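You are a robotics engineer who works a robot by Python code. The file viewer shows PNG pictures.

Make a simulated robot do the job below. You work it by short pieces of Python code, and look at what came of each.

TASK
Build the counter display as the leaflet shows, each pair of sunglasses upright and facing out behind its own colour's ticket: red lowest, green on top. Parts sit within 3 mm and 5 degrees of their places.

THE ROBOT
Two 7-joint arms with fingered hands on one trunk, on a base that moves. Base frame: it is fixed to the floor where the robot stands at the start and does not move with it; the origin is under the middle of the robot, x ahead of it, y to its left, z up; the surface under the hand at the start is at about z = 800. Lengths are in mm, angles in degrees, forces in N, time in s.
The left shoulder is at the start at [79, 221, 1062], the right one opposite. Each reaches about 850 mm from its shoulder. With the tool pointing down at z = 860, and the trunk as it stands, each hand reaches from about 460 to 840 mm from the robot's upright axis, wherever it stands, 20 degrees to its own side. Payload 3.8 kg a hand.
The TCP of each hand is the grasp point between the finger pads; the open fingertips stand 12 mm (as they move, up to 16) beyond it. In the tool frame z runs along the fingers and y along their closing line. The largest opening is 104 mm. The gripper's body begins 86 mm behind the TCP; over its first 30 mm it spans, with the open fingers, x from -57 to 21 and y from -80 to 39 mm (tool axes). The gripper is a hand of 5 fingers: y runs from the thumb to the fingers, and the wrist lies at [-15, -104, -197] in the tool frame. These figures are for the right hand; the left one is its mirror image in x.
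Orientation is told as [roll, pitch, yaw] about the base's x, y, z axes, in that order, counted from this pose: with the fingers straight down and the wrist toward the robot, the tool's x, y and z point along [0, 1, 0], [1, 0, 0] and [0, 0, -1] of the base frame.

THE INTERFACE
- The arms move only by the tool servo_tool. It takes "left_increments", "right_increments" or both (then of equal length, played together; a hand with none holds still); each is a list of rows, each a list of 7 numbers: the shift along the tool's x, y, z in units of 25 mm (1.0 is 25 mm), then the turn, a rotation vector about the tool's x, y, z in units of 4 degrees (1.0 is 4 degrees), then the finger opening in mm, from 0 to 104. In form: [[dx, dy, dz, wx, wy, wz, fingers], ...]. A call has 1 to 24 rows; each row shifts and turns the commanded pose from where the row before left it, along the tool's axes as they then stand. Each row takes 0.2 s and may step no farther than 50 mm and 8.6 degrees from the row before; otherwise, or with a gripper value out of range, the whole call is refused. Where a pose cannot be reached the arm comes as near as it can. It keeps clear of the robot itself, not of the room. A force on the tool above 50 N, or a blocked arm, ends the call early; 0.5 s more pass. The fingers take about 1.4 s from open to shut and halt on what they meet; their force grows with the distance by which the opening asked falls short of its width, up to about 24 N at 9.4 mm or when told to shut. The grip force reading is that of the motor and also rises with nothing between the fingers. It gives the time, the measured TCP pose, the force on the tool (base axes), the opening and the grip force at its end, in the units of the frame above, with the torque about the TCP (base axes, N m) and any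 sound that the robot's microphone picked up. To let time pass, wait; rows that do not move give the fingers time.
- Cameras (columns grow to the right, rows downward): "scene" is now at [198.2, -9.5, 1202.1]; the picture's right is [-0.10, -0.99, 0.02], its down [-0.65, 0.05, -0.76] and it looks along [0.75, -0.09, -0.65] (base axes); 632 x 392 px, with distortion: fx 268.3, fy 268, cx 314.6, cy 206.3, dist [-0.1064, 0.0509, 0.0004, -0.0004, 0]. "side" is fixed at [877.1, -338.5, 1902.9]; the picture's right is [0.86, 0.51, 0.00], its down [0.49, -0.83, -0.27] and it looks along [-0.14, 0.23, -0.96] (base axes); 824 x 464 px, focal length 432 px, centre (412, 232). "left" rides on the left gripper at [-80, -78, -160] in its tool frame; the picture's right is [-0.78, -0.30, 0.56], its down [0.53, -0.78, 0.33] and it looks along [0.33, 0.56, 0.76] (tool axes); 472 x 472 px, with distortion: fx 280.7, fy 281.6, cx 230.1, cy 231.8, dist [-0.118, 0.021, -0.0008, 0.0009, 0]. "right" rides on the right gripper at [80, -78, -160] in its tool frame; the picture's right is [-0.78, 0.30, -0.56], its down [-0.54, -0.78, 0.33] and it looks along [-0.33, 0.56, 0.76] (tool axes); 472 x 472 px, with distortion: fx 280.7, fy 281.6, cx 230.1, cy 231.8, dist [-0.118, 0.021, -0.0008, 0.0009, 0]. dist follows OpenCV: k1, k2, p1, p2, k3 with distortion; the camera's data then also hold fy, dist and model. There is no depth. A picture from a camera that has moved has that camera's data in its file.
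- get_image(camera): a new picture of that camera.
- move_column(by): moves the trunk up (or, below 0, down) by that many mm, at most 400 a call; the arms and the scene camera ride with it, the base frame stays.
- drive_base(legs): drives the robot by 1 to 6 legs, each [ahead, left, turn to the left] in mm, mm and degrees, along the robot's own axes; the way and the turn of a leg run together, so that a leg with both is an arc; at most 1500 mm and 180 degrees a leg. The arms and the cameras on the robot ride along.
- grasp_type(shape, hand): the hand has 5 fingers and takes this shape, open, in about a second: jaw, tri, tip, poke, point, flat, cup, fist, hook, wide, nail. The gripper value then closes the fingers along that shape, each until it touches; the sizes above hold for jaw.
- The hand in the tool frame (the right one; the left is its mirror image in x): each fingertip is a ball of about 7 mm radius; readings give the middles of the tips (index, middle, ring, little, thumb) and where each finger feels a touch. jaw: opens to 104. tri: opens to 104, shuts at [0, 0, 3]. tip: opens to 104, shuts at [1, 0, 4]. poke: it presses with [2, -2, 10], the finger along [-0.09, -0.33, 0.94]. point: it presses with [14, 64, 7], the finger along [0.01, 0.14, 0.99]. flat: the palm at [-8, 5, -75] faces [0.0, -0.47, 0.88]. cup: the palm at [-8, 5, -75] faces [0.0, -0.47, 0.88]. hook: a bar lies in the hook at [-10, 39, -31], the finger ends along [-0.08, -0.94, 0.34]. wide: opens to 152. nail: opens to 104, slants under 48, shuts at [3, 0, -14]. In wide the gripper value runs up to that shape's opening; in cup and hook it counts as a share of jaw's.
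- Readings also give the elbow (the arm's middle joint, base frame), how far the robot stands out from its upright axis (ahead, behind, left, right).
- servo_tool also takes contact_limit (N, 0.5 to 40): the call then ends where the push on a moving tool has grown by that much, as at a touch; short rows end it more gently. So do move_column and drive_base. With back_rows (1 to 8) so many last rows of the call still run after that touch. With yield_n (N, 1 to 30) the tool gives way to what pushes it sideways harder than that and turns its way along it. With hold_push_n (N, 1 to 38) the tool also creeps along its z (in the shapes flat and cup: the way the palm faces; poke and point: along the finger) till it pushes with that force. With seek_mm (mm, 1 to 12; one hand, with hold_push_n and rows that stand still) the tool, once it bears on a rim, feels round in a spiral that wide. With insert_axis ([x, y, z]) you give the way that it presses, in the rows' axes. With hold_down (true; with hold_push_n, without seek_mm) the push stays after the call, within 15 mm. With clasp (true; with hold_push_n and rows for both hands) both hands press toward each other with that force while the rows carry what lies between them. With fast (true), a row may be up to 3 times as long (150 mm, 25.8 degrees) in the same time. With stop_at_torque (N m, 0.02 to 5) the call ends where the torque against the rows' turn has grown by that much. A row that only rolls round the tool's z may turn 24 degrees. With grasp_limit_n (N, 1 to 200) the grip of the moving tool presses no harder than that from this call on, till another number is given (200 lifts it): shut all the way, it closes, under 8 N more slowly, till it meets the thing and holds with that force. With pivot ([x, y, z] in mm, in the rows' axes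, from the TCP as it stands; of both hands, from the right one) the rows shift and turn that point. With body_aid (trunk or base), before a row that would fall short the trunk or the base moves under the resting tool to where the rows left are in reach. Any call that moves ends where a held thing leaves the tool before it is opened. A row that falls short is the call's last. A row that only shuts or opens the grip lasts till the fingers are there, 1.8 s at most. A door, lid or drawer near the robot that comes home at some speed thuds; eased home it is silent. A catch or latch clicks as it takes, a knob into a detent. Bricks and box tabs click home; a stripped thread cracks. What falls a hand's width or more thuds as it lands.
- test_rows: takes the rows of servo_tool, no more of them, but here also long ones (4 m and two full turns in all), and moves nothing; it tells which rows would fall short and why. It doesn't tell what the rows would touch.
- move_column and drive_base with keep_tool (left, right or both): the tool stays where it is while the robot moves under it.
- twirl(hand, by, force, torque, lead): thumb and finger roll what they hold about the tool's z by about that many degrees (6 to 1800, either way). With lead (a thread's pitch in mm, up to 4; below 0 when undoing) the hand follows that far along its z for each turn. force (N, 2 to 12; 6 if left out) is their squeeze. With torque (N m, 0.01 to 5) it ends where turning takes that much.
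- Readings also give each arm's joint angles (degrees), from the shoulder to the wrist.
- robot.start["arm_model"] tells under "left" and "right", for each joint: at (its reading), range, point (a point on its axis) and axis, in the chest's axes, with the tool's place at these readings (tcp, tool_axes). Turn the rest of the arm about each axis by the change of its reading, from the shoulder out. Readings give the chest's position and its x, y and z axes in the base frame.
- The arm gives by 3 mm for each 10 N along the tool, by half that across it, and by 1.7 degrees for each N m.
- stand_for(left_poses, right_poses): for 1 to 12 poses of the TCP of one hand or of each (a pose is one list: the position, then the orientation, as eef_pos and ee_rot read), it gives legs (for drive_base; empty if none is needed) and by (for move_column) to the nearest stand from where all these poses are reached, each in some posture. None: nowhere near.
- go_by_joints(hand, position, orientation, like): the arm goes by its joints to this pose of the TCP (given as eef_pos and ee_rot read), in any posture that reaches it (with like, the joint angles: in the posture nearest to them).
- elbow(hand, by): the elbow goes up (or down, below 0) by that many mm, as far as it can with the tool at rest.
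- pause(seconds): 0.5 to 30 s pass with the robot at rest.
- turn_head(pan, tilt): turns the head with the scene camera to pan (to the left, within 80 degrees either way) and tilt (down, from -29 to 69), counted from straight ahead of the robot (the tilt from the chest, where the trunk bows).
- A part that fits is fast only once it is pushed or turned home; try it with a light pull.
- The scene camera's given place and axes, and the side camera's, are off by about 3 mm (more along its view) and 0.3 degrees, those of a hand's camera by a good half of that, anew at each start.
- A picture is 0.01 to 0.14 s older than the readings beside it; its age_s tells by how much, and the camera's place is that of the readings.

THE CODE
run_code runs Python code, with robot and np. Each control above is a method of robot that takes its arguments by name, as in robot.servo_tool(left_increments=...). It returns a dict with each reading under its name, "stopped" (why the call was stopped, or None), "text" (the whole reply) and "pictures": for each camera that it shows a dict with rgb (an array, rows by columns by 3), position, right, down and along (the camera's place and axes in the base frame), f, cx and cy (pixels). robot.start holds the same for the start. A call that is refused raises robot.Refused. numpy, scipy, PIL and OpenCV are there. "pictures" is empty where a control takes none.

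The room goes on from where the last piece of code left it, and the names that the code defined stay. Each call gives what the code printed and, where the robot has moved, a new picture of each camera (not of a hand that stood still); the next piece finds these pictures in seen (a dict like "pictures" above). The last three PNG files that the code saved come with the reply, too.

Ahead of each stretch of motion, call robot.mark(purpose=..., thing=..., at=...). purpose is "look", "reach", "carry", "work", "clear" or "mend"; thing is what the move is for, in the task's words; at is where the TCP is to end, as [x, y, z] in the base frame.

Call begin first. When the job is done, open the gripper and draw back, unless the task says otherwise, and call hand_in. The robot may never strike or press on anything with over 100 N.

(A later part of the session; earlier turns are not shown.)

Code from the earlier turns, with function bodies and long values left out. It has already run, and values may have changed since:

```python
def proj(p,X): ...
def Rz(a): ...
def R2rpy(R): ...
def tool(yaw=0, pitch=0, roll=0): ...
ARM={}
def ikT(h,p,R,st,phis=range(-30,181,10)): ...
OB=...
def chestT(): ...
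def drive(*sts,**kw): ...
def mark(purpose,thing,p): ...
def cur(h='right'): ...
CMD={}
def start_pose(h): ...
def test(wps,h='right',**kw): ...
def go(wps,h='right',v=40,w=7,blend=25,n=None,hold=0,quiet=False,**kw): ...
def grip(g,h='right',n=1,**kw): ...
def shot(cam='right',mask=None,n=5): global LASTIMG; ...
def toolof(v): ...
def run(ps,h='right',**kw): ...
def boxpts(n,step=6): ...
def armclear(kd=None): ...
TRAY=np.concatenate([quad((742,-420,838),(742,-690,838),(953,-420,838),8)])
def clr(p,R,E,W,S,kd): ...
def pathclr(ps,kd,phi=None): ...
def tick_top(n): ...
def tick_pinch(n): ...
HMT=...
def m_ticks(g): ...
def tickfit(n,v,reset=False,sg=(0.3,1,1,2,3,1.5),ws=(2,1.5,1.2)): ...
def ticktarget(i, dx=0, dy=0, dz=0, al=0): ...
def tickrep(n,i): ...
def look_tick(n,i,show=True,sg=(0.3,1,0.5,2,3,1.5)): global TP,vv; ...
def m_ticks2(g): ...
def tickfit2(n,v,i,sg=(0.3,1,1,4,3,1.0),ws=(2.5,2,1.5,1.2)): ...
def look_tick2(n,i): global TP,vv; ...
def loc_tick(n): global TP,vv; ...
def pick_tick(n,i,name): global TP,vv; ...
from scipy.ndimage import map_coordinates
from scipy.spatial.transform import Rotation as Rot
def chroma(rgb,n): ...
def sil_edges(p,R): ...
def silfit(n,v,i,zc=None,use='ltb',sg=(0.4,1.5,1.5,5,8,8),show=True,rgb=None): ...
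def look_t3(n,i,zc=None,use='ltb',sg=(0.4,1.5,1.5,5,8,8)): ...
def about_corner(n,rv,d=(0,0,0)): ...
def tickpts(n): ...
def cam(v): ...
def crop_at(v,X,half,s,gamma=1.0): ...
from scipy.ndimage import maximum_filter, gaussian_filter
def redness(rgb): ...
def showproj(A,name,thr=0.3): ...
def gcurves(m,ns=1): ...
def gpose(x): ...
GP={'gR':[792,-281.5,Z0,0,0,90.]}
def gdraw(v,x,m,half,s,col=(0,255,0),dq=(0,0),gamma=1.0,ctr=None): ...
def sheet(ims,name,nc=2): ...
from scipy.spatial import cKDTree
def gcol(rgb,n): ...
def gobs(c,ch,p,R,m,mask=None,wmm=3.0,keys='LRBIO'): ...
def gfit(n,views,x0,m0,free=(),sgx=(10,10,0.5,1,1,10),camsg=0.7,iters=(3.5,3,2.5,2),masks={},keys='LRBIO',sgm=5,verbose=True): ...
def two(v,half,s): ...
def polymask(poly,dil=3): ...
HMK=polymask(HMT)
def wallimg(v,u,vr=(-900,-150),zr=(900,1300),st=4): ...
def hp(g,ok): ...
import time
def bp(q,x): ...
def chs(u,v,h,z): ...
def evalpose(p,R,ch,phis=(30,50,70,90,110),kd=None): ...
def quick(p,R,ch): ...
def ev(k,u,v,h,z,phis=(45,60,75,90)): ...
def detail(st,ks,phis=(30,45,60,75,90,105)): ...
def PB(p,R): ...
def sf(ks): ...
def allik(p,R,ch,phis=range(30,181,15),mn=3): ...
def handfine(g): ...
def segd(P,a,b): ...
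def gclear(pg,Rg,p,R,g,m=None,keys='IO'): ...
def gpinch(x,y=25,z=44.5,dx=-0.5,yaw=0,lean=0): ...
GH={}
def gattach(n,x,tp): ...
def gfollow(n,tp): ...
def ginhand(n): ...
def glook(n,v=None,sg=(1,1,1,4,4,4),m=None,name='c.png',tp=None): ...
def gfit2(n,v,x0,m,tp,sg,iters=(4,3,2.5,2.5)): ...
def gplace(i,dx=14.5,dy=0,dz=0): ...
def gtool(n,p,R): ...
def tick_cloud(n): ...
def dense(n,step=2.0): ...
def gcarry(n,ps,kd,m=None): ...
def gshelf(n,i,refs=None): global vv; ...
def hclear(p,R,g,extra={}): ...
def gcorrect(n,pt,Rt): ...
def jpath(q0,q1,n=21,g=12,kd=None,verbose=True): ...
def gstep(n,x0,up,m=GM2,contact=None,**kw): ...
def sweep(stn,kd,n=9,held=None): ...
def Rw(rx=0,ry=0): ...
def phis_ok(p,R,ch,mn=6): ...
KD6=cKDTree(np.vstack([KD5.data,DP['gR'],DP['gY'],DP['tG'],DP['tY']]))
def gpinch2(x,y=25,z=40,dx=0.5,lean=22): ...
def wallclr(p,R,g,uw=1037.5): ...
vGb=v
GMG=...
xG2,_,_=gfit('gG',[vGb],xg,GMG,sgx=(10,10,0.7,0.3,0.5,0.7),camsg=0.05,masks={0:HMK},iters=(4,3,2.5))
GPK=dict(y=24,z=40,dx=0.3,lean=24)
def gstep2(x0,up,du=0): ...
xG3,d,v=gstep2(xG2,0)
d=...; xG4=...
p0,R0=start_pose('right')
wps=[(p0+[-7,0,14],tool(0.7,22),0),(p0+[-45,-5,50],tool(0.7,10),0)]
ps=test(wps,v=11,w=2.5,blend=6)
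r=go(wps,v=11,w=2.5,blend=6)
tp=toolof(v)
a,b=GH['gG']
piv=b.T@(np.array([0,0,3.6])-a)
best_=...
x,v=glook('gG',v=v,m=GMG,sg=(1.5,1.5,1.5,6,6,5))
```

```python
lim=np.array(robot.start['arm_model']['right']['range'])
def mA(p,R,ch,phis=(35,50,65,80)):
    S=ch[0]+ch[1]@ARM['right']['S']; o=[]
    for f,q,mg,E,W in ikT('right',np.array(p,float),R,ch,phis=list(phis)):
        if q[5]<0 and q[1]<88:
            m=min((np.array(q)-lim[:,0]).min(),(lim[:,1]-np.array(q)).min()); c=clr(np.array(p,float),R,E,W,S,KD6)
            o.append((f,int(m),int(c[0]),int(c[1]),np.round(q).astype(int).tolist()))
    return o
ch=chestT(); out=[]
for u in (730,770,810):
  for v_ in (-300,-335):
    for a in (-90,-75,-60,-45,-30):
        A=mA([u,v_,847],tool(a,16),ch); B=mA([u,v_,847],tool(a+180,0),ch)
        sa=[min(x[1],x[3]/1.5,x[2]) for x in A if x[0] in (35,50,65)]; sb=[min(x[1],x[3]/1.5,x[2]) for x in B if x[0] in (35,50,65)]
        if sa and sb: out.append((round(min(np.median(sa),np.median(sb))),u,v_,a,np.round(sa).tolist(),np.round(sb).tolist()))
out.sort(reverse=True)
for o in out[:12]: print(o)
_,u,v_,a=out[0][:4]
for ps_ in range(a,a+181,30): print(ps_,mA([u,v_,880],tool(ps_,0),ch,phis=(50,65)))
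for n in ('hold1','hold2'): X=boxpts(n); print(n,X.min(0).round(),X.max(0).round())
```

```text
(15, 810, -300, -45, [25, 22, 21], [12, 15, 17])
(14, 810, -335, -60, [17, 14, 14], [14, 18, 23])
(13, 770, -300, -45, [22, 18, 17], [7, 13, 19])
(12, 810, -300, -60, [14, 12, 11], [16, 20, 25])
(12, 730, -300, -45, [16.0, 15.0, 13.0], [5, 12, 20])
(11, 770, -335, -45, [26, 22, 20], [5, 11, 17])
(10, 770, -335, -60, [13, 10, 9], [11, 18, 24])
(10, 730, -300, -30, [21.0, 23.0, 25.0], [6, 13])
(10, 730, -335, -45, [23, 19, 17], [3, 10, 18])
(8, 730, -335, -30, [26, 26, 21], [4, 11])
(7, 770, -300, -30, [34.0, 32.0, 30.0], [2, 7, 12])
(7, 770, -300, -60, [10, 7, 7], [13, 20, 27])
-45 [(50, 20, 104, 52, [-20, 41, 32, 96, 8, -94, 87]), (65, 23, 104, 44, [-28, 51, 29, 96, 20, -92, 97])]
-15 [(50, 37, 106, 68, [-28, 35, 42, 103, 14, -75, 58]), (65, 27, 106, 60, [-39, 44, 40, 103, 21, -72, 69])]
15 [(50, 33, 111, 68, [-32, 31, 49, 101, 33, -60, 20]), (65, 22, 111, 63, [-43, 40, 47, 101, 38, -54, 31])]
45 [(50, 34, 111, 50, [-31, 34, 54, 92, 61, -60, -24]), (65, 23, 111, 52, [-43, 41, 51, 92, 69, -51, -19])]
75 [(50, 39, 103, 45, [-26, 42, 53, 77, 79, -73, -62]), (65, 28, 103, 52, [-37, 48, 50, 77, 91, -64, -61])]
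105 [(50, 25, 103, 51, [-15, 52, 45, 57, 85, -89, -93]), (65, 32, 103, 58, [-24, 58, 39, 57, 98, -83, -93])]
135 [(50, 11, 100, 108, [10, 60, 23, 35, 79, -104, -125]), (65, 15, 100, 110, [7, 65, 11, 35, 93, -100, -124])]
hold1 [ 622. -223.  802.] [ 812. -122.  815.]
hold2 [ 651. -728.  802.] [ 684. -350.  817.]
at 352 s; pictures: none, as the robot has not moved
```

```python
chP=chestT(); chD=chs(98,-160,15,1276)
KD7=cKDTree(np.vstack([KD6.data,np.array([[612+dx,-450+dy,z] for dx in (-10,0,10) for dy in (-10,0,10) for z in (805,815,825)],float)]))
def sc_(p,R,ch):
    A=[x for x in mA(p,R,ch,phis=(35,50,65))]
    s=[min(x[1],x[3]/1.5,x[2]/1.5) for x in A]
    return (np.median(s) if len(s)==3 else (min(s)-5 if s else -9))
t=time.time(); out=[]
for u in (470,520,560,720,760):
  for v_ in (-330,-370,-410):
    if u>700 and v_<-340: continue
    T={}
    for ps_ in range(-105,166,15):
        T[ps_]=(sc_([u,v_,847],tool(ps_,16),chP),sc_([u,v_,847],tool(ps_,0),chP),sc_([u,v_,847],tool(ps_,16),chD),sc_([u,v_,847],tool(ps_,0),chD))
    for a in T:
        for b in (a-180,a+180):
            if b in T:
                for nm,i,j in (('PP',0,1),('PD',0,3),('DD',2,3)): out.append((round(min(T[a][i],T[b][j])),nm,u,v_,a,b,round(T[a][i]),round(T[b][j])))
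out.sort(reverse=True); print(time.time()-t)
for o in out[:24]: print(o)
```

```text
3.761565923690796
(21, 'PD', 760, -330, 105, -75, 21, 26)
(12, 'PD', 720, -330, 120, -60, 12, 22)
(11, 'PP', 760, -330, 120, -60, 11, 14)
(11, 'PP', 760, -330, -45, 135, 21, 11)
(11, 'PP', 720, -330, 120, -60, 12, 11)
(11, 'PP', 720, -330, -45, 135, 17, 11)
(11, 'PD', 760, -330, 120, -60, 11, 29)
(9, 'PP', 760, -330, -60, 120, 9, 18)
(9, 'PD', 720, -330, 105, -75, 9, 17)
(9, 'DD', 470, -370, -45, 135, 9, 10)
(6, 'PP', 760, -330, 105, -75, 21, 6)
(6, 'PD', 470, -330, 150, -30, 6, 13)
(6, 'DD', 560, -330, 135, -45, 6, 11)
(5, 'PP', 760, -330, -30, 150, 31, 5)
(5, 'PP', 720, -330, -60, 120, 5, 18)
(5, 'PD', 470, -370, 135, -45, 5, 14)
(4, 'PP', 520, -330, 120, -60, 12, 4)
(4, 'PD', 560, -370, -45, 135, 4, 10)
(4, 'PD', 520, -330, 120, -60, 12, 4)
(4, 'DD', 560, -370, -45, 135, 4, 10)
(4, 'DD', 520, -330, 120, -60, 16, 4)
(3, 'PP', 720, -330, 105, -75, 9, 3)
(3, 'PD', 560, -410, -60, 120, 9, 3)
(3, 'DD', 560, -410, -60, 120, 8, 3)
at 352 s; pictures: none, as the robot has not moved
```

```python
OBST=cKDTree(np.vstack([boxpts('hold1',3),boxpts('hold2',3),TRAY,OB['bottle']])[:,:2])
Cg=np.vstack(list(gcurves(GMG).values()))
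def foot(pin,yaw):
    Rg=Rz(yaw); pg=np.array([pin[0],pin[1],0])-Rg@np.array([0,23,0]); return OBST.query((Cg@Rg.T+pg)[:,:2])[0].min()
t=time.time(); out=[]
Ds=[(98,-160,15),(125,-190,22),(135,-230,20),(112,-200,30),(150,-200,12)]
for D in Ds:
    c=chs(*D,1276); print(D,[round(sc_(p,R,c)) for p,R in (([519,-604,993],tool(0,0,-6)),([517,-604,1056],tool(0,0,-6)),([560,-590,1120],tool(0,0)))])
for u in (770,795,820):
  for v_ in (-285,-305,-325):
    for a in (90,100,110,120):
        f=foot((u,v_),180+a)
        if f<18: continue
        s1=sc_([u,v_,847],tool(a,16),chP)
        for D in Ds:
            s2=sc_([u+2,v_,847],tool(a-180,0),chs(*D,1276)); out.append((round(min(s1,s2)),u,v_,a,D,round(s1),round(s2),round(f)))
out.sort(reverse=True); print(time.time()-t)
for o in out[:16]: print(o)
```

```text
(98, -160, 15) [4, 17, 16]
(125, -190, 22) [4, 6, 12]
(135, -230, 20) [2, -9, 7]
(112, -200, 30) [4, 5, 11]
(150, -200, 12) [4, 4, 12]
0.5428788661956787
(23, 795, -305, 100, (125, -190, 22), 26, 23, 28)
(22, 795, -325, 100, (125, -190, 22), 24, 22, 23)
(20, 795, -285, 110, (135, -230, 20), 20, 24, 38)
(20, 795, -285, 110, (125, -190, 22), 20, 24, 38)
(20, 795, -285, 110, (112, -200, 30), 20, 20, 38)
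(20, 795, -305, 90, (112, -200, 30), 22, 20, 24)
(20, 795, -325, 100, (135, -230, 20), 24, 20, 23)
(19, 795, -285, 100, (112, -200, 30), 28, 19, 33)
(18, 795, -305, 110, (150, -200, 12), 18, 26, 30)
(18, 795, -305, 110, (135, -230, 20), 18, 24, 30)
(18, 795, -305, 110, (125, -190, 22), 18, 23, 30)
(18, 795, -305, 110, (112, -200, 30), 18, 20, 30)
(18, 795, -305, 100, (112, -200, 30), 26, 18, 28)
(18, 795, -325, 100, (112, -200, 30), 24, 18, 23)
(18, 795, -325, 90, (112, -200, 30), 19, 18, 21)
(18, 770, -285, 90, (125, -190, 22), 20, 18, 32)
at 352 s; pictures: none, as the robot has not moved
```

```python
for D in [(118,-150,20),(118,-170,20),(110,-170,24),(105,-160,22),(125,-160,16),(100,-180,25)]:
    c=chs(*D,1276); print(D)
    print('   regrip',[(x[0],x[1],x[2],x[3]) for x in mA([797,-310,847],tool(-78,0),c,phis=(35,50,65,80))], mA([797,-310,847],tool(-78,0),c,phis=(50,))[:1])
    print('   hover',[(x[0],x[1]) for x in mA([517,-604,1056],tool(0,0,-6),c,phis=(35,50,65))],'final',[(x[0],x[1]) for x in mA([519,-604,993],tool(0,0,-6),c,phis=(35,50,65))])
print(mA([795,-310,847],tool(102,16),chP))
```

```text
(118, -150, 20)
   regrip [(35, 26, 77, 36), (50, 26, 77, 44), (65, 27, 77, 52), (80, 29, 77, 59)] [(50, 26, 77, 44, [56, 17, -46, 31, 11, -88, 109])]
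   hover [(35, 14), (50, 14), (65, 6)] final [(35, 16), (50, 16), (65, 9)]
(118, -170, 20)
   regrip [(35, 23, 77, 40), (50, 23, 77, 47), (65, 23, 77, 52), (80, 23, 77, 57)] [(50, 23, 77, 47, [59, 13, -47, 25, 11, -87, 109])]
   hover [(35, 10), (50, 10), (65, 6)] final [(35, 13), (50, 13), (65, 9)]
(110, -170, 24)
   regrip [(35, 24, 77, 41), (50, 24, 77, 50), (65, 26, 77, 59), (80, 28, 77, 66)] [(50, 24, 77, 50, [55, 20, -44, 34, 11, -90, 110])]
   hover [(35, 11), (50, 11), (65, 5)] final [(35, 13), (50, 13), (65, 7)]
(105, -160, 22)
   regrip [(35, 20, 77, 36), (50, 20, 77, 41), (65, 20, 77, 46), (80, 20, 77, 50)] [(50, 20, 77, 41, [60, 15, -46, 22, 11, -85, 108])]
   hover [(35, 13), (50, 13), (65, 6)] final [(35, 16), (50, 16), (65, 9)]
(125, -160, 16)
   regrip [] []
   hover [(35, 12), (50, 12), (65, 9)] final [(35, 15), (50, 15), (65, 11)]
(100, -180, 25)
   regrip [(35, 22, 77, 40), (50, 22, 77, 46), (65, 22, 77, 51), (80, 22, 77, 56)] [(50, 22, 77, 46, [59, 17, -45, 24, 11, -86, 109])]
   hover [(35, 10), (50, 10), (65, 5)] final [(35, 13), (50, 13), (65, 7)]
[(35, 19, 50, 59, [-6, 47, 53, 41, 84, -95, -108]), (50, 24, 50, 53, [-12, 51, 44, 41, 98, -91, -108]), (65, 29, 50, 53, [-18, 55, 35, 41, 113, -86, -109]), (80, 33, 50, 61, [-23, 60, 25, 41, 127, -82, -111])]
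at 352 s; pictures: none, as the robot has not moved
```

```python
print(foot((785,-300),282))
SPOT=np.array([785,-300.]); YAW=-77
Rg=Rz(YAW); pgt=np.array([SPOT[0],SPOT[1],803.0])-Rg@np.array([0,22,0])
ph,Rh=gtool('gG',pgt,Rg); print(ph,R2rpy(Rh))
p0,R0=start_pose('right')
Rm=Rot.from_rotvec(Rot.from_matrix(Rh@R0.T).as_rotvec()*0.45).as_matrix()@R0
wps=[(np.array([875,-250,915.]),Rm,0),(ph+[0,0,22],Rh,0)]
ps=test(wps+[(ph,Rh,0)],v=25,w=7,blend=40); pathclr(ps,KD6); gcarry('gG',ps,KD6,GMG)
```

```text
19.505420081117993
[ 784.8 -299.6  844.3] [ -2.1 -16.4 101.1]
17 rows: every row is in reach
hand,arm,margin [(49, 70, 54), (58, 57, 40), (69, 47, 28), (80, 44, 20), (91, 44, 14), (102, 46, 10), (112, 49, 8), (123, 50, 8), (132, 46, 8), (120, 42, 10), (109, 40, 12), (99, 38, 14), (89, 37, 17), (79, 38, 20), (68, 40, 24), (59, 41, 26), (54, 42, 26)]
glasses clearance [68, 69, 73, 85, 100, 119, 128, 132, 130, 123, 111, 102, 95, 84, 74, 72, 72]
at 352 s; pictures: scene, side
```

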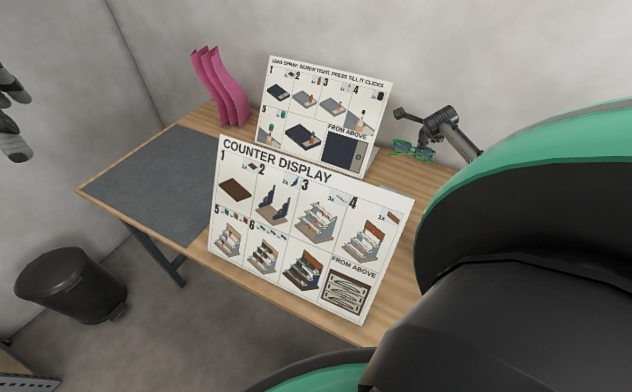

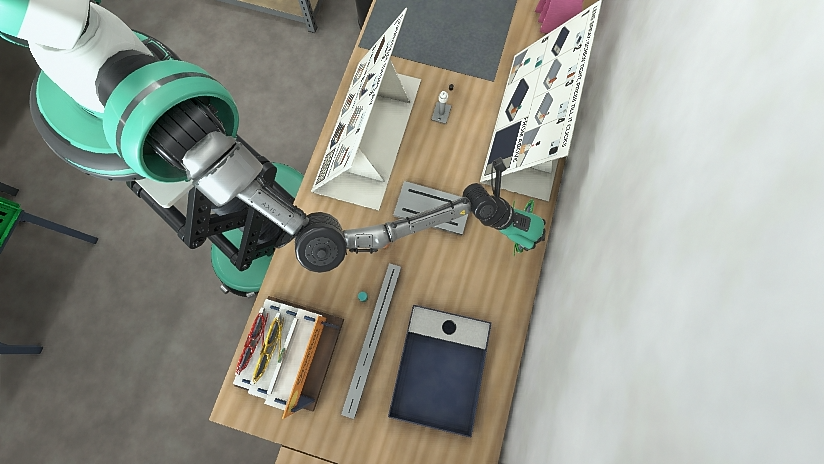

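```python
mark('carry','green sunglasses',ph)
r=go(wps,v=25,w=7,blend=40); armclear(KD6)
x,v=glook('gG',m=GMG,sg=(1,1,1,5,5,4))
pg,Rg_=gpose(x); X=Cg@Rg_.T+pg; print('lowest',X[:,2].min().round(1))
```

```text
t 356.1 stop None | p [ 785.8 -298.7  865.7] rpy [ -2.3 -16.4 101.1] F [ 0.4 -0.8 -0.6] T [-0.01, 0.0, 0.03] gap 0.6 gf 5.8 q [-27, 51, 44, 55, 112, -82, -103] E [ 506. -480. 1118.]
   > right_touch: [[8.1, 1.5, 2.4], [-8.6, 2.3, 2.5], -, -, [-0.9, -1.0, 2.9]]
   > right joints allow a turn about the tool's z of: [70.0, -70.0]
   > stops so far: 1
gG obs 56 ILOR rms 0.45 pose [765.1, -302.1, 822.6, 1.6, 1.5, -76.1] sd [0.4, 0.3, 0.7, 0.5, 0.3, 0.4]
('tool in glasses', [-0.9, 21.4, 42.1], 'rot', [-1.6, -14.9, -176.6])
lowest 820.0
at 356 s; pictures: scene, right, side, c.png
```

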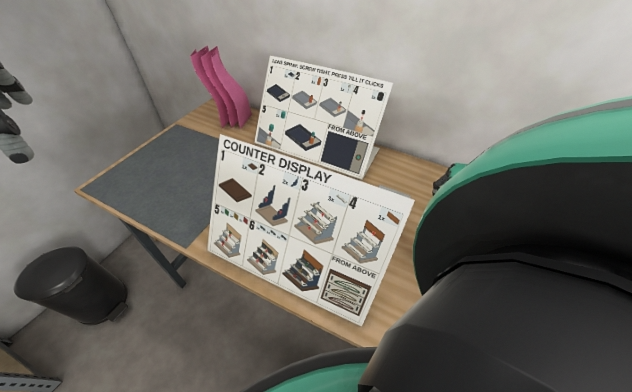

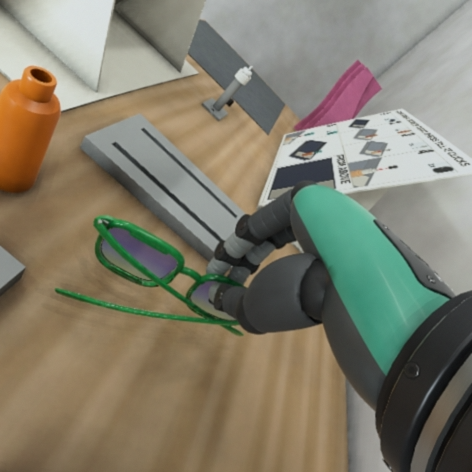

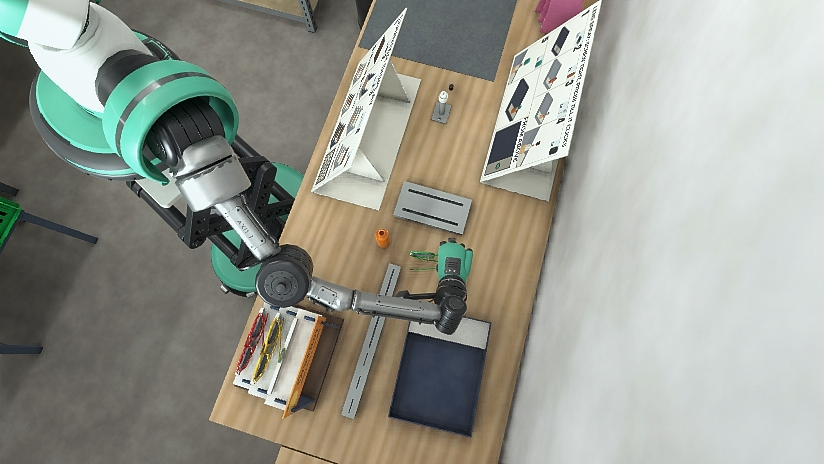

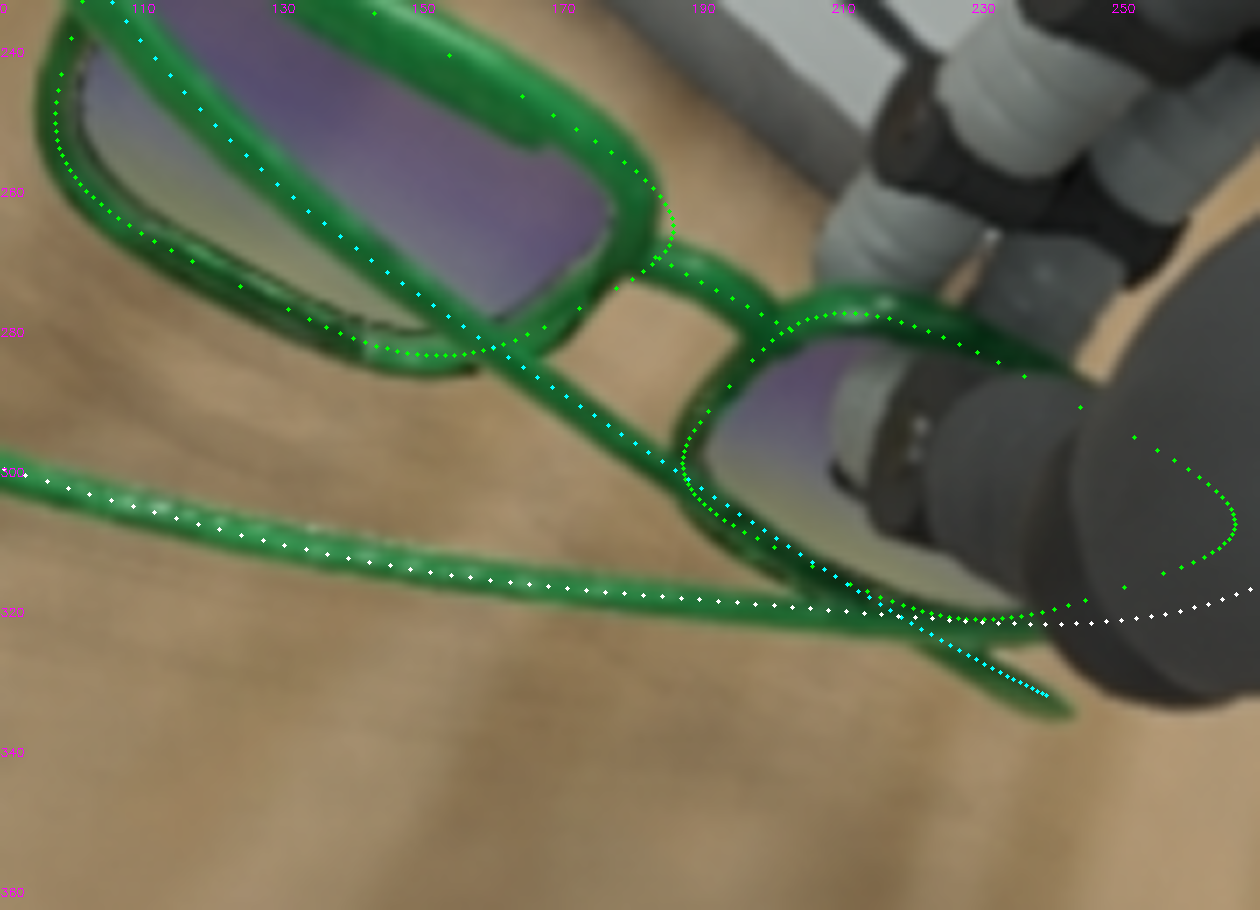

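```python
p0,R0=start_pose('right')
r=go([(p0+[0,0,-20.3],R0,0)],v=5,contact_limit=1.5)
mark('clear','green sunglasses',cur()[0]+[0,0,80])
r=grip(12,n=2)
v=shot('right',HMT,8); tp=toolof(v)
x0=gfollow('gG',tp); x0[2]=802.5; x0[3]=0; x0[4]=0
xG5,_,_=gfit('gG',[v],x0,GMG,sgx=(5,5,0.7,0.5,1.5,3),camsg=0.05,masks={0:HMK},iters=(5,4,3,2.5))
pg,Rg=gpose(xG5); print('tool in glasses',Rg.T@(tp[0]-pg),{k:min(float(gclear(pg,Rg,tp[0]+[0,0,h],tp[1],10,m=GMG,keys=k)[k]) for h in range(0,20,2)) for k in 'LO'})
sheet([gdraw(v,xG5,GMG,(100,65),7,col=(255,0,255))],'c.png',nc=1)
```

```text
t 357.6 stop None | p [ 785.9 -299.5  844. ] rpy [ -2.1 -16.5 101. ] F [-0.5  0.6  0.2] T [-0.02, -0.0, 0.0] gap 3.1 gf 5.8 q [-24, 50, 41, 51, 111, -82, -106] E [ 509. -471. 1106.]
   > right_touch: [[8.7, 2.2, 2.0], [-9.6, 3.3, 2.0], -, -, [-0.7, -1.6, 2.2]]
   > right joints allow a turn about the tool's z of: [60.0, -40.0]
   > stops so far: 1
t 359.3 stop None | p [ 786.1 -299.4  844.2] rpy [ -2.2 -16.5 101. ] F [ 0.5 -0.2 -0.7] T [0.0, -0.02, -0.01] gap 13.0 gf 0.0 q [-24, 50, 41, 51, 111, -82, -106] E [ 509. -471. 1106.]
   > right_mean force: [0.04, 0.16, -0.04]
   > right joints allow a turn about the tool's z of: [60.0, -40.0]
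   > stops so far: 1
   tips [[8.5, 11.3, 3.9], [-8.7, 12.6, 4.3], [-25.3, -6.1, -56.7], [-36.2, -8.2, -62.9], [0.1, -13.3, 2.9]]
gG obs [58] rms 0.44 pose [763.11, -303.51, 803.23, -1.03, 0.22, -76.3] sd [0.37, 0.46, 0.68, 0.61, 0.27, 0.42] dq [[0.0, -0.0]]
tool in glasses [-0.6 21.5 41.7] {'L': 0.1, 'O': 2.4}
at 359 s; pictures: scene, right, side, c.png
```

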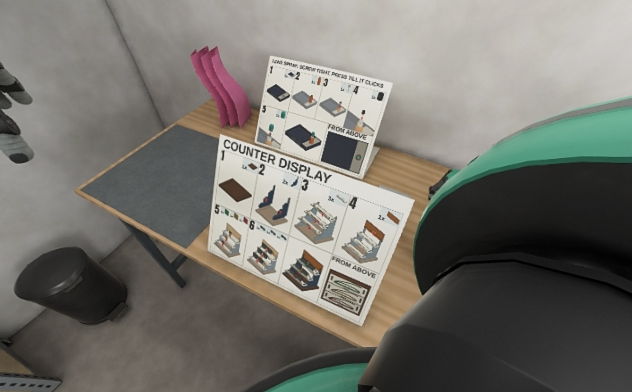

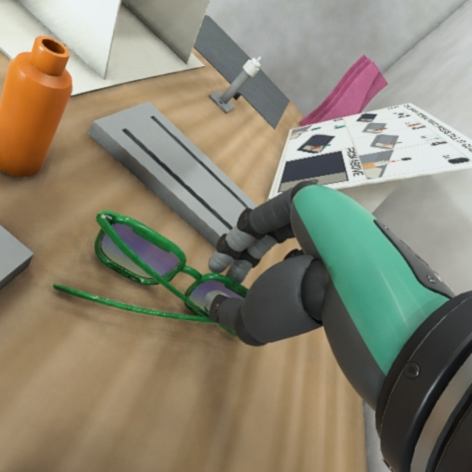

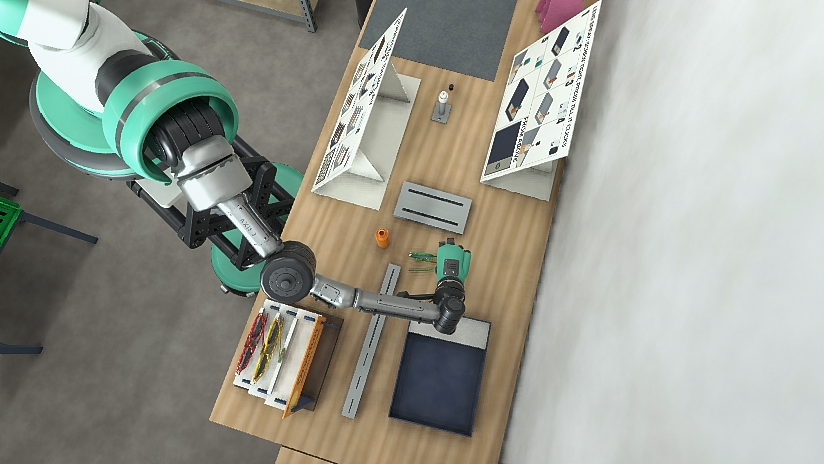

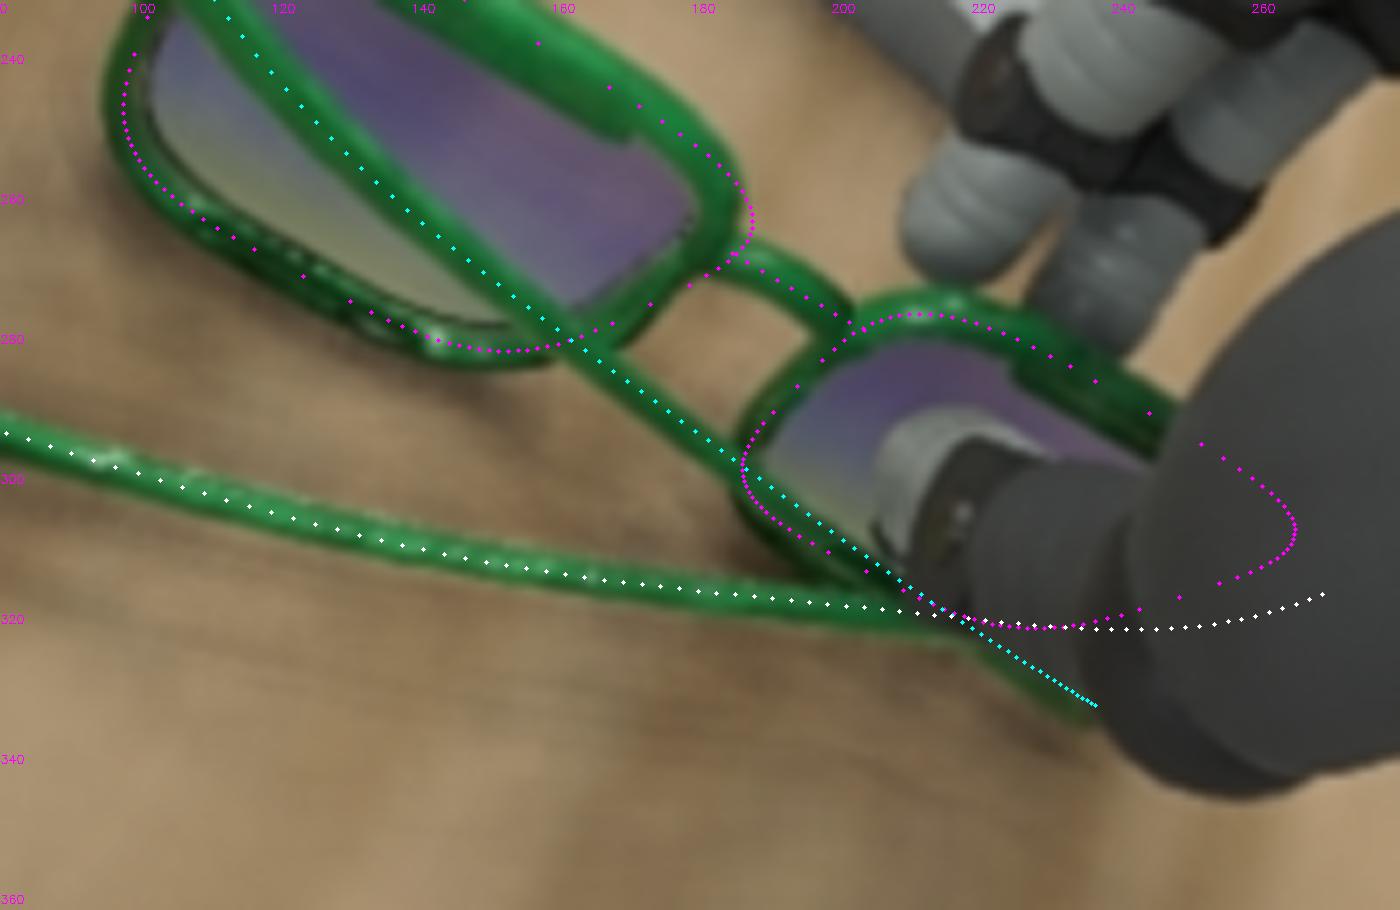

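```python
GP['gG']=np.r_[xG5[:3],0,0,xG5[5]]
p0,R0=start_pose('right'); xb=Rz(xG5[5])@np.array([1.,0,0])
wps=[(p0+1.5*xb+[0,0,4],R0,15),(p0+1.5*xb+[0,0,22],R0,15),(np.array([785,-318,900.]),tool(85,10),12),(np.array([785,-325,945.]),tool(20,0),12)]
ps=test(wps,v=14,w=7.5,blend=5); pathclr(ps,KD6)
pg,Rg=gpose(GP['gG']); print([min(gclear(pg,Rg,p+tp[0]-p0,R,g,m=GMG,keys='LRIO').values()) for p,R,g in ps])
DSG=(118,-152,21,0)
for a in (0,0.33,0.66,1): detail((110+8*a,-248+96*a,65-44*a,1276),(([785,-325,945],tool(20,0)),))
```

```text
15 rows: every row is in reach
hand,arm,margin [(59, 42, 26), (67, 41, 25), (77, 37, 17), (87, 37, 10), (98, 39, 16), (105, 40, 14), (111, 41, 11), (118, 45, 10), (125, 50, 8), (132, 56, 7), (132, 62, 6), (126, 69, 5), (123, 76, 5), (124, 79, 18), (125, 80, 18)]
[np.float64(2.3), np.float64(5.2), np.float64(16.1), np.float64(27.2), np.float64(38.5), np.float64(43.9), np.float64(48.6), np.float64(53.3), np.float64(58.0), np.float64(62.8), np.float64(67.6), np.float64(72.5), np.float64(77.4), np.float64(80.6), np.float64(82.1)]
== (110, -248, 65, 1276) S [ 320. -325. 1276.]
    399 [(30, 32, 82), (45, 31, 76), (60, 18, 78), (75, 5, 97)] [[-47, 32, 60, 112, 45, -64, 17], [-61, 39, 60, 112, 50, -55, 27]]
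== (112.64, -216.32, 50.48, 1276) S [ 296. -344. 1276.]
    420 [(30, 37, 78), (45, 37, 73), (60, 32, 77), (75, 18, 96)] [[-34, 47, 41, 107, 45, -63, 19], [-47, 56, 44, 107, 50, -55, 28]]
== (115.28, -184.64, 35.959999999999994, 1276) S [ 261. -354. 1276.]
    452 [(30, 39, 87), (45, 45, 78), (60, 45, 82), (75, 45, 99), (90, 45, 124)] [[-7, 56, 12, 98, 46, -62, 18], [-11, 67, 7, 98, 52, -54, 26]]
== (118, -152, 21, 1276) S [ 215. -353. 1276.]
    496 [(30, 42, 102), (45, 48, 94), (60, 55, 96), (75, 58, 109), (90, 58, 128), (105, 36, 149)] [[28, 53, -24, 86, 49, -60, 13], [39, 62, -44, 86, 57, -52, 20]]
at 359 s; pictures: scene, side
```

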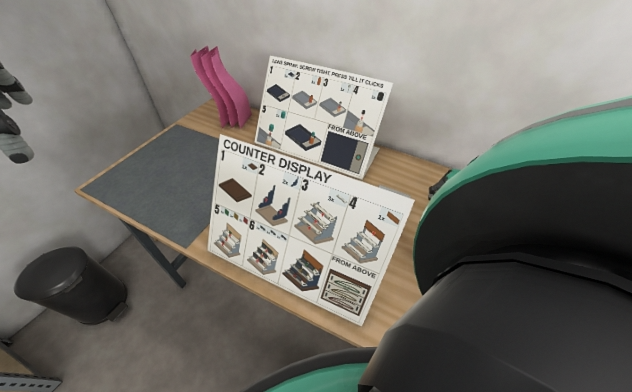

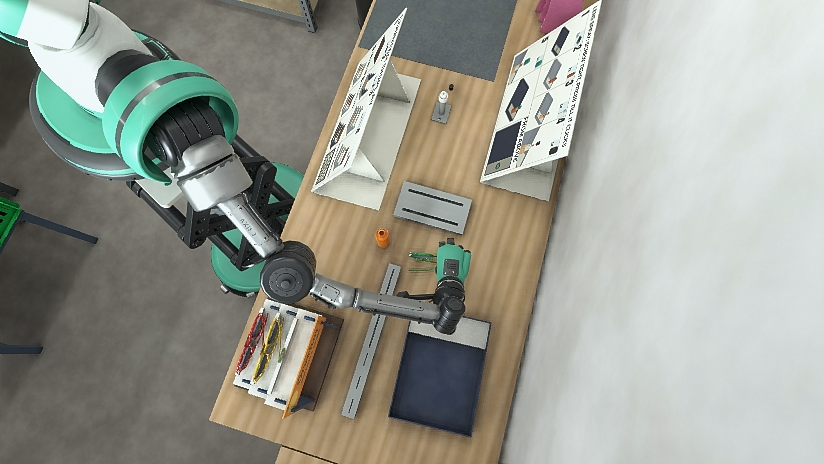

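```python
mark('clear','green sunglasses',np.array([785,-325,945.]))
r=go(wps,v=14,w=7.5,blend=5)
mark('reach','green sunglasses',np.array([785,-325,945.]))
r=drive(DSG,keep_tool='right'); CMD.pop('right',None)
print([k for k in r if 'leant' in k or 'stopped' in k],cur()[0],R2rpy(cur()[1]),r['right_joint angles']); armclear(KD6)
vGc=shot('right',HMT,8)
xG6,_,_=gfit('gG',[vGc],GP['gG'],GMG,sgx=(8,8,0.7,0.3,0.5,3),camsg=0.05,masks={0:HMK},iters=(6,5,4,3,2.5))
sheet([gdraw(vGc,xG6,GMG,(80,80),6,col=(255,0,255))],'c.png',nc=1)
```

```text
t 362.8 stop None | p [ 785.6 -324.1  945.5] rpy [ 0.2 -0.2 19.9] F [ 0.3  0.5 -0.3] T [0.0, 0.02, 0.01] gap 12.3 gf 0.1 q [-46, 32, 60, 111, 46, -63, 17] E [ 411. -541. 1107.]
   > right joints allow a turn about the tool's z of: [80.0, -180.0]
   > stops so far: 1
legs [[ 73.  67. -44.]] stopped None stance [ 116.3 -147.8   20.8    0. ]
['stopped'] [ 783.7 -330.4  943.9] [-0.   0.3 19.4] [27.9, 50.2, -18.6, 85.5, 47.1, -62.2, 10.6]
gG obs [106] rms 0.82 pose [766.92, -307.27, 794.75, 0.19, -7.22, -78.13] sd [0.93, 0.31, 1.54, 0.39, 0.28, 0.17] dq [[-0.0, 0.0]]
at 370 s; pictures: scene, right, left, side, c.png
```

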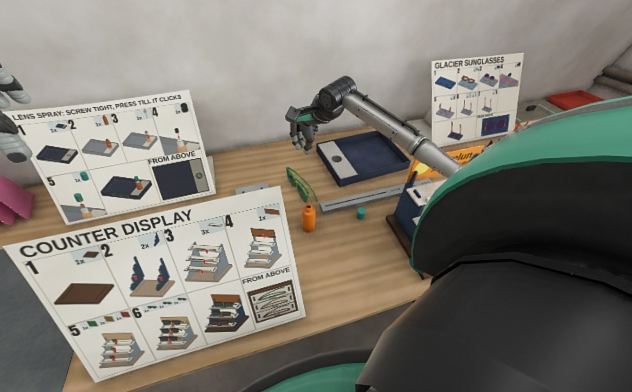

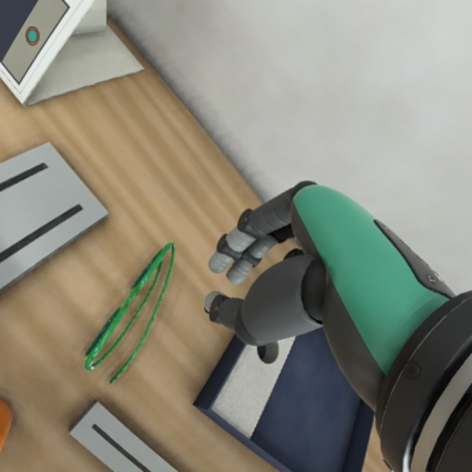

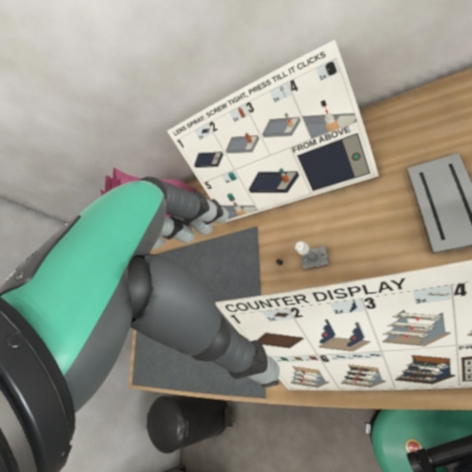

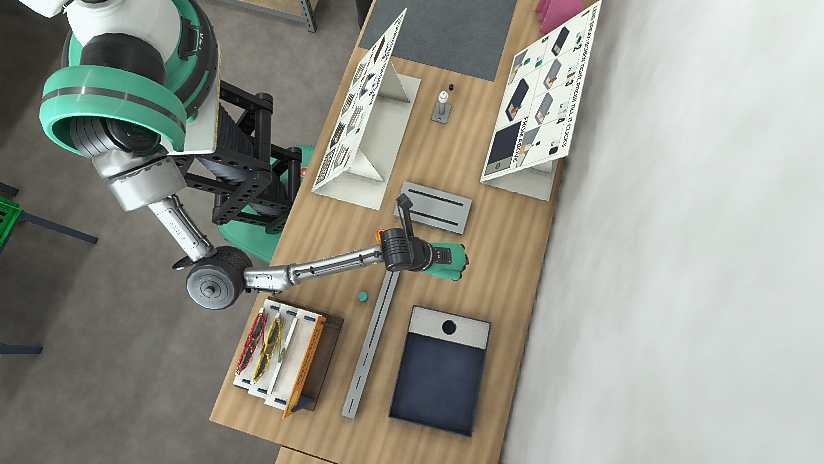

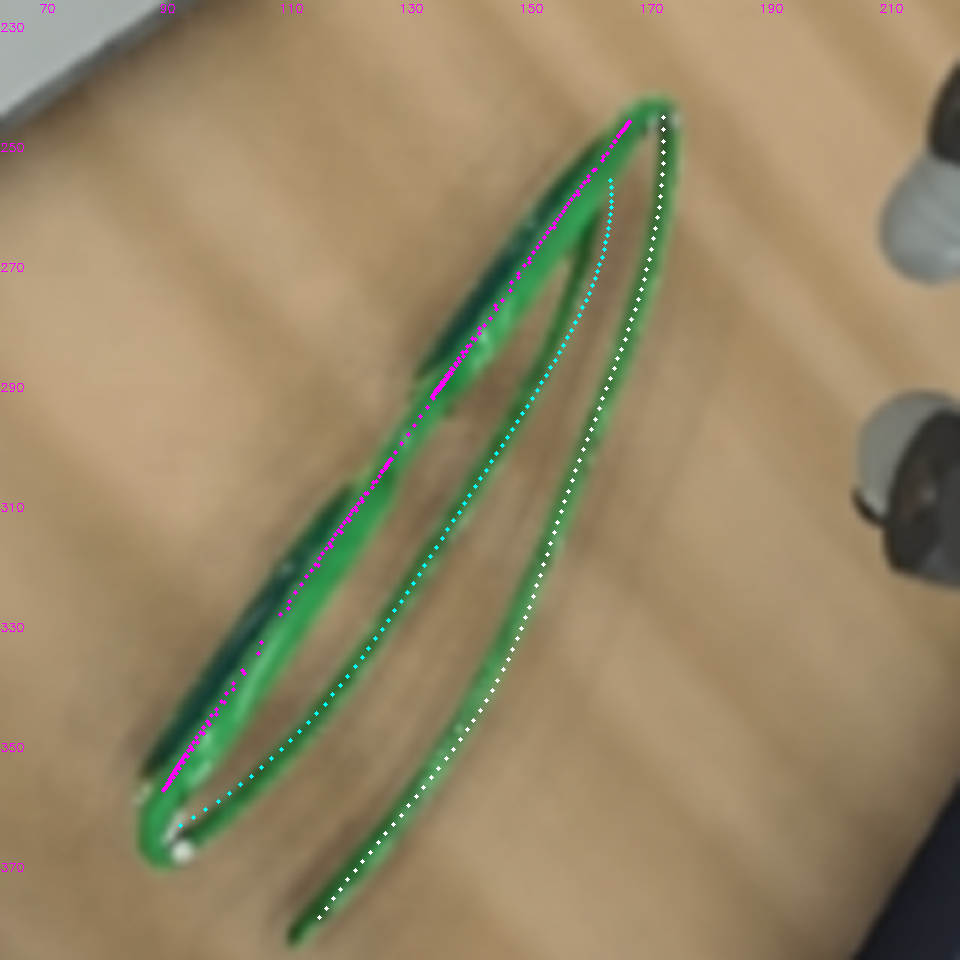

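```python
xT,_,_=gfit('gG',[vGc],GP['gG'],GMG,sgx=(8,8,0.2,0.1,0.1,3),camsg=0.05,masks={0:HMK},iters=(6,5,4,3),keys='IO')
pp,Rp=gpinch(GP['gG'],y=25.5,z=44.2,dx=-0.3); print(pp,R2rpy(Rp))
wps=[(pp+[0,-4,62],tool(-50,0),12),(pp+[0,0,30],Rp,12)]
ps=test(wps+[(pp,Rp,12)],v=14,w=7.5,blend=15); pathclr(ps,KD6)
```

```text
gG obs [67] rms 0.81 pose [761.31, -303.27, 803.28, -0.02, -0.1, -78.32] sd [1.04, 0.34, 0.21, 0.1, 0.17, 0.36] dq [[0.0, 0.0]]
[ 787.8 -297.2  847.4] [  0.    0.  -76.3]
17 rows: every row is in reach
hand,arm,margin [(127, 96, 54), (129, 99, 52), (135, 102, 49), (132, 105, 46), (129, 109, 42), (121, 108, 38), (117, 104, 34), (116, 102, 30), (119, 94, 27), (124, 87, 23), (121, 81, 21), (115, 74, 19), (110, 68, 18), (104, 61, 18), (96, 55, 20), (90, 51, 22), (88, 49, 23)]
at 370 s; pictures: scene, side
```

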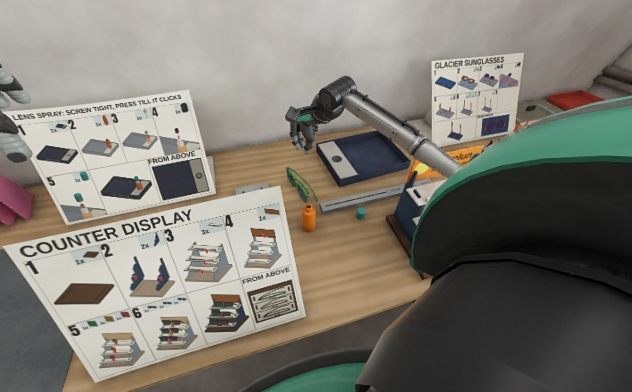

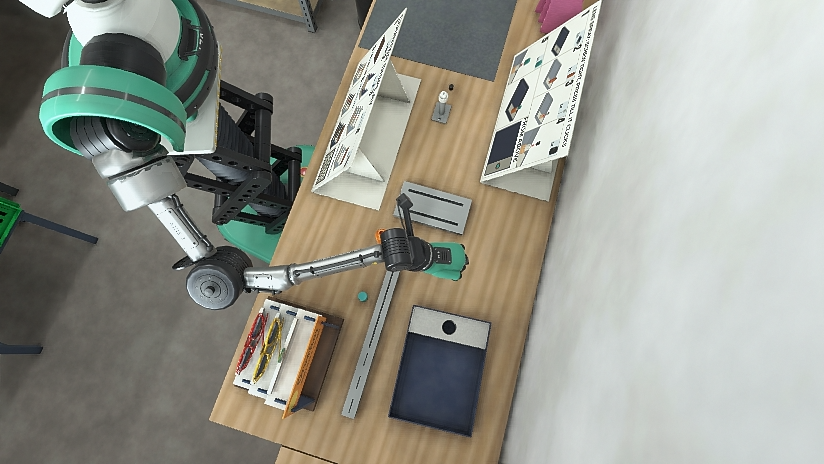

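```python
print(cur())
```

```text
(array([ 783.7, -330.4,  943.9]), array([[-0.3,  0.9, -0. ],
       [ 0.9,  0.3, -0. ],
       [-0. , -0. , -1. ]]))
at 370 s; pictures: none, as the robot has not moved
```

```python
pp,Rp=gpinch(GP['gG'],y=25.5,z=44.2,dx=-0.3); print(pp)
wps=[(pp+[0,-4,62],tool(-50,0),12),(pp+[0,0,30],Rp,12)]
ps=test(wps,v=14,w=7.5,blend=15)
mark('reach','green sunglasses',pp)
r=go(wps,v=14,w=7.5,blend=15)
x,d,v=gstep('gG',GP['gG'],20.5,m=GMG,dx=-0.3,y=25.5,z=44.2)
sheet([gdraw(v,x,GMG,(90,65),7)],'c.png',nc=1)
```

```text
[ 787.8 -297.2  847.4]
15 rows: every row is in reach
t 373.6 stop None | p [ 786.9 -298.6  876.3] rpy [  0.1   0.3 -76.2] F [0.3 0.1 0.7] T [-0.01, -0.04, -0.01] gap 12.3 gf 0.0 q [48, 16, -22, 49, -10, -98, 100] E [ 448. -334. 1094.]
   > right joints allow a turn about the tool's z of: [10.0, -160.0]
   > stops so far: 1
gG obs [35] rms 0.36 pose [760.18, -304.37, 802.64, 0.03, -0.5, -77.77] sd [0.58, 0.48, 0.91, 0.3, 0.53, 0.35] dq [[-0.0, -0.0]]
d [-1.5  1.5 -8.1]
at 374 s; pictures: scene, right, side, c.png
```

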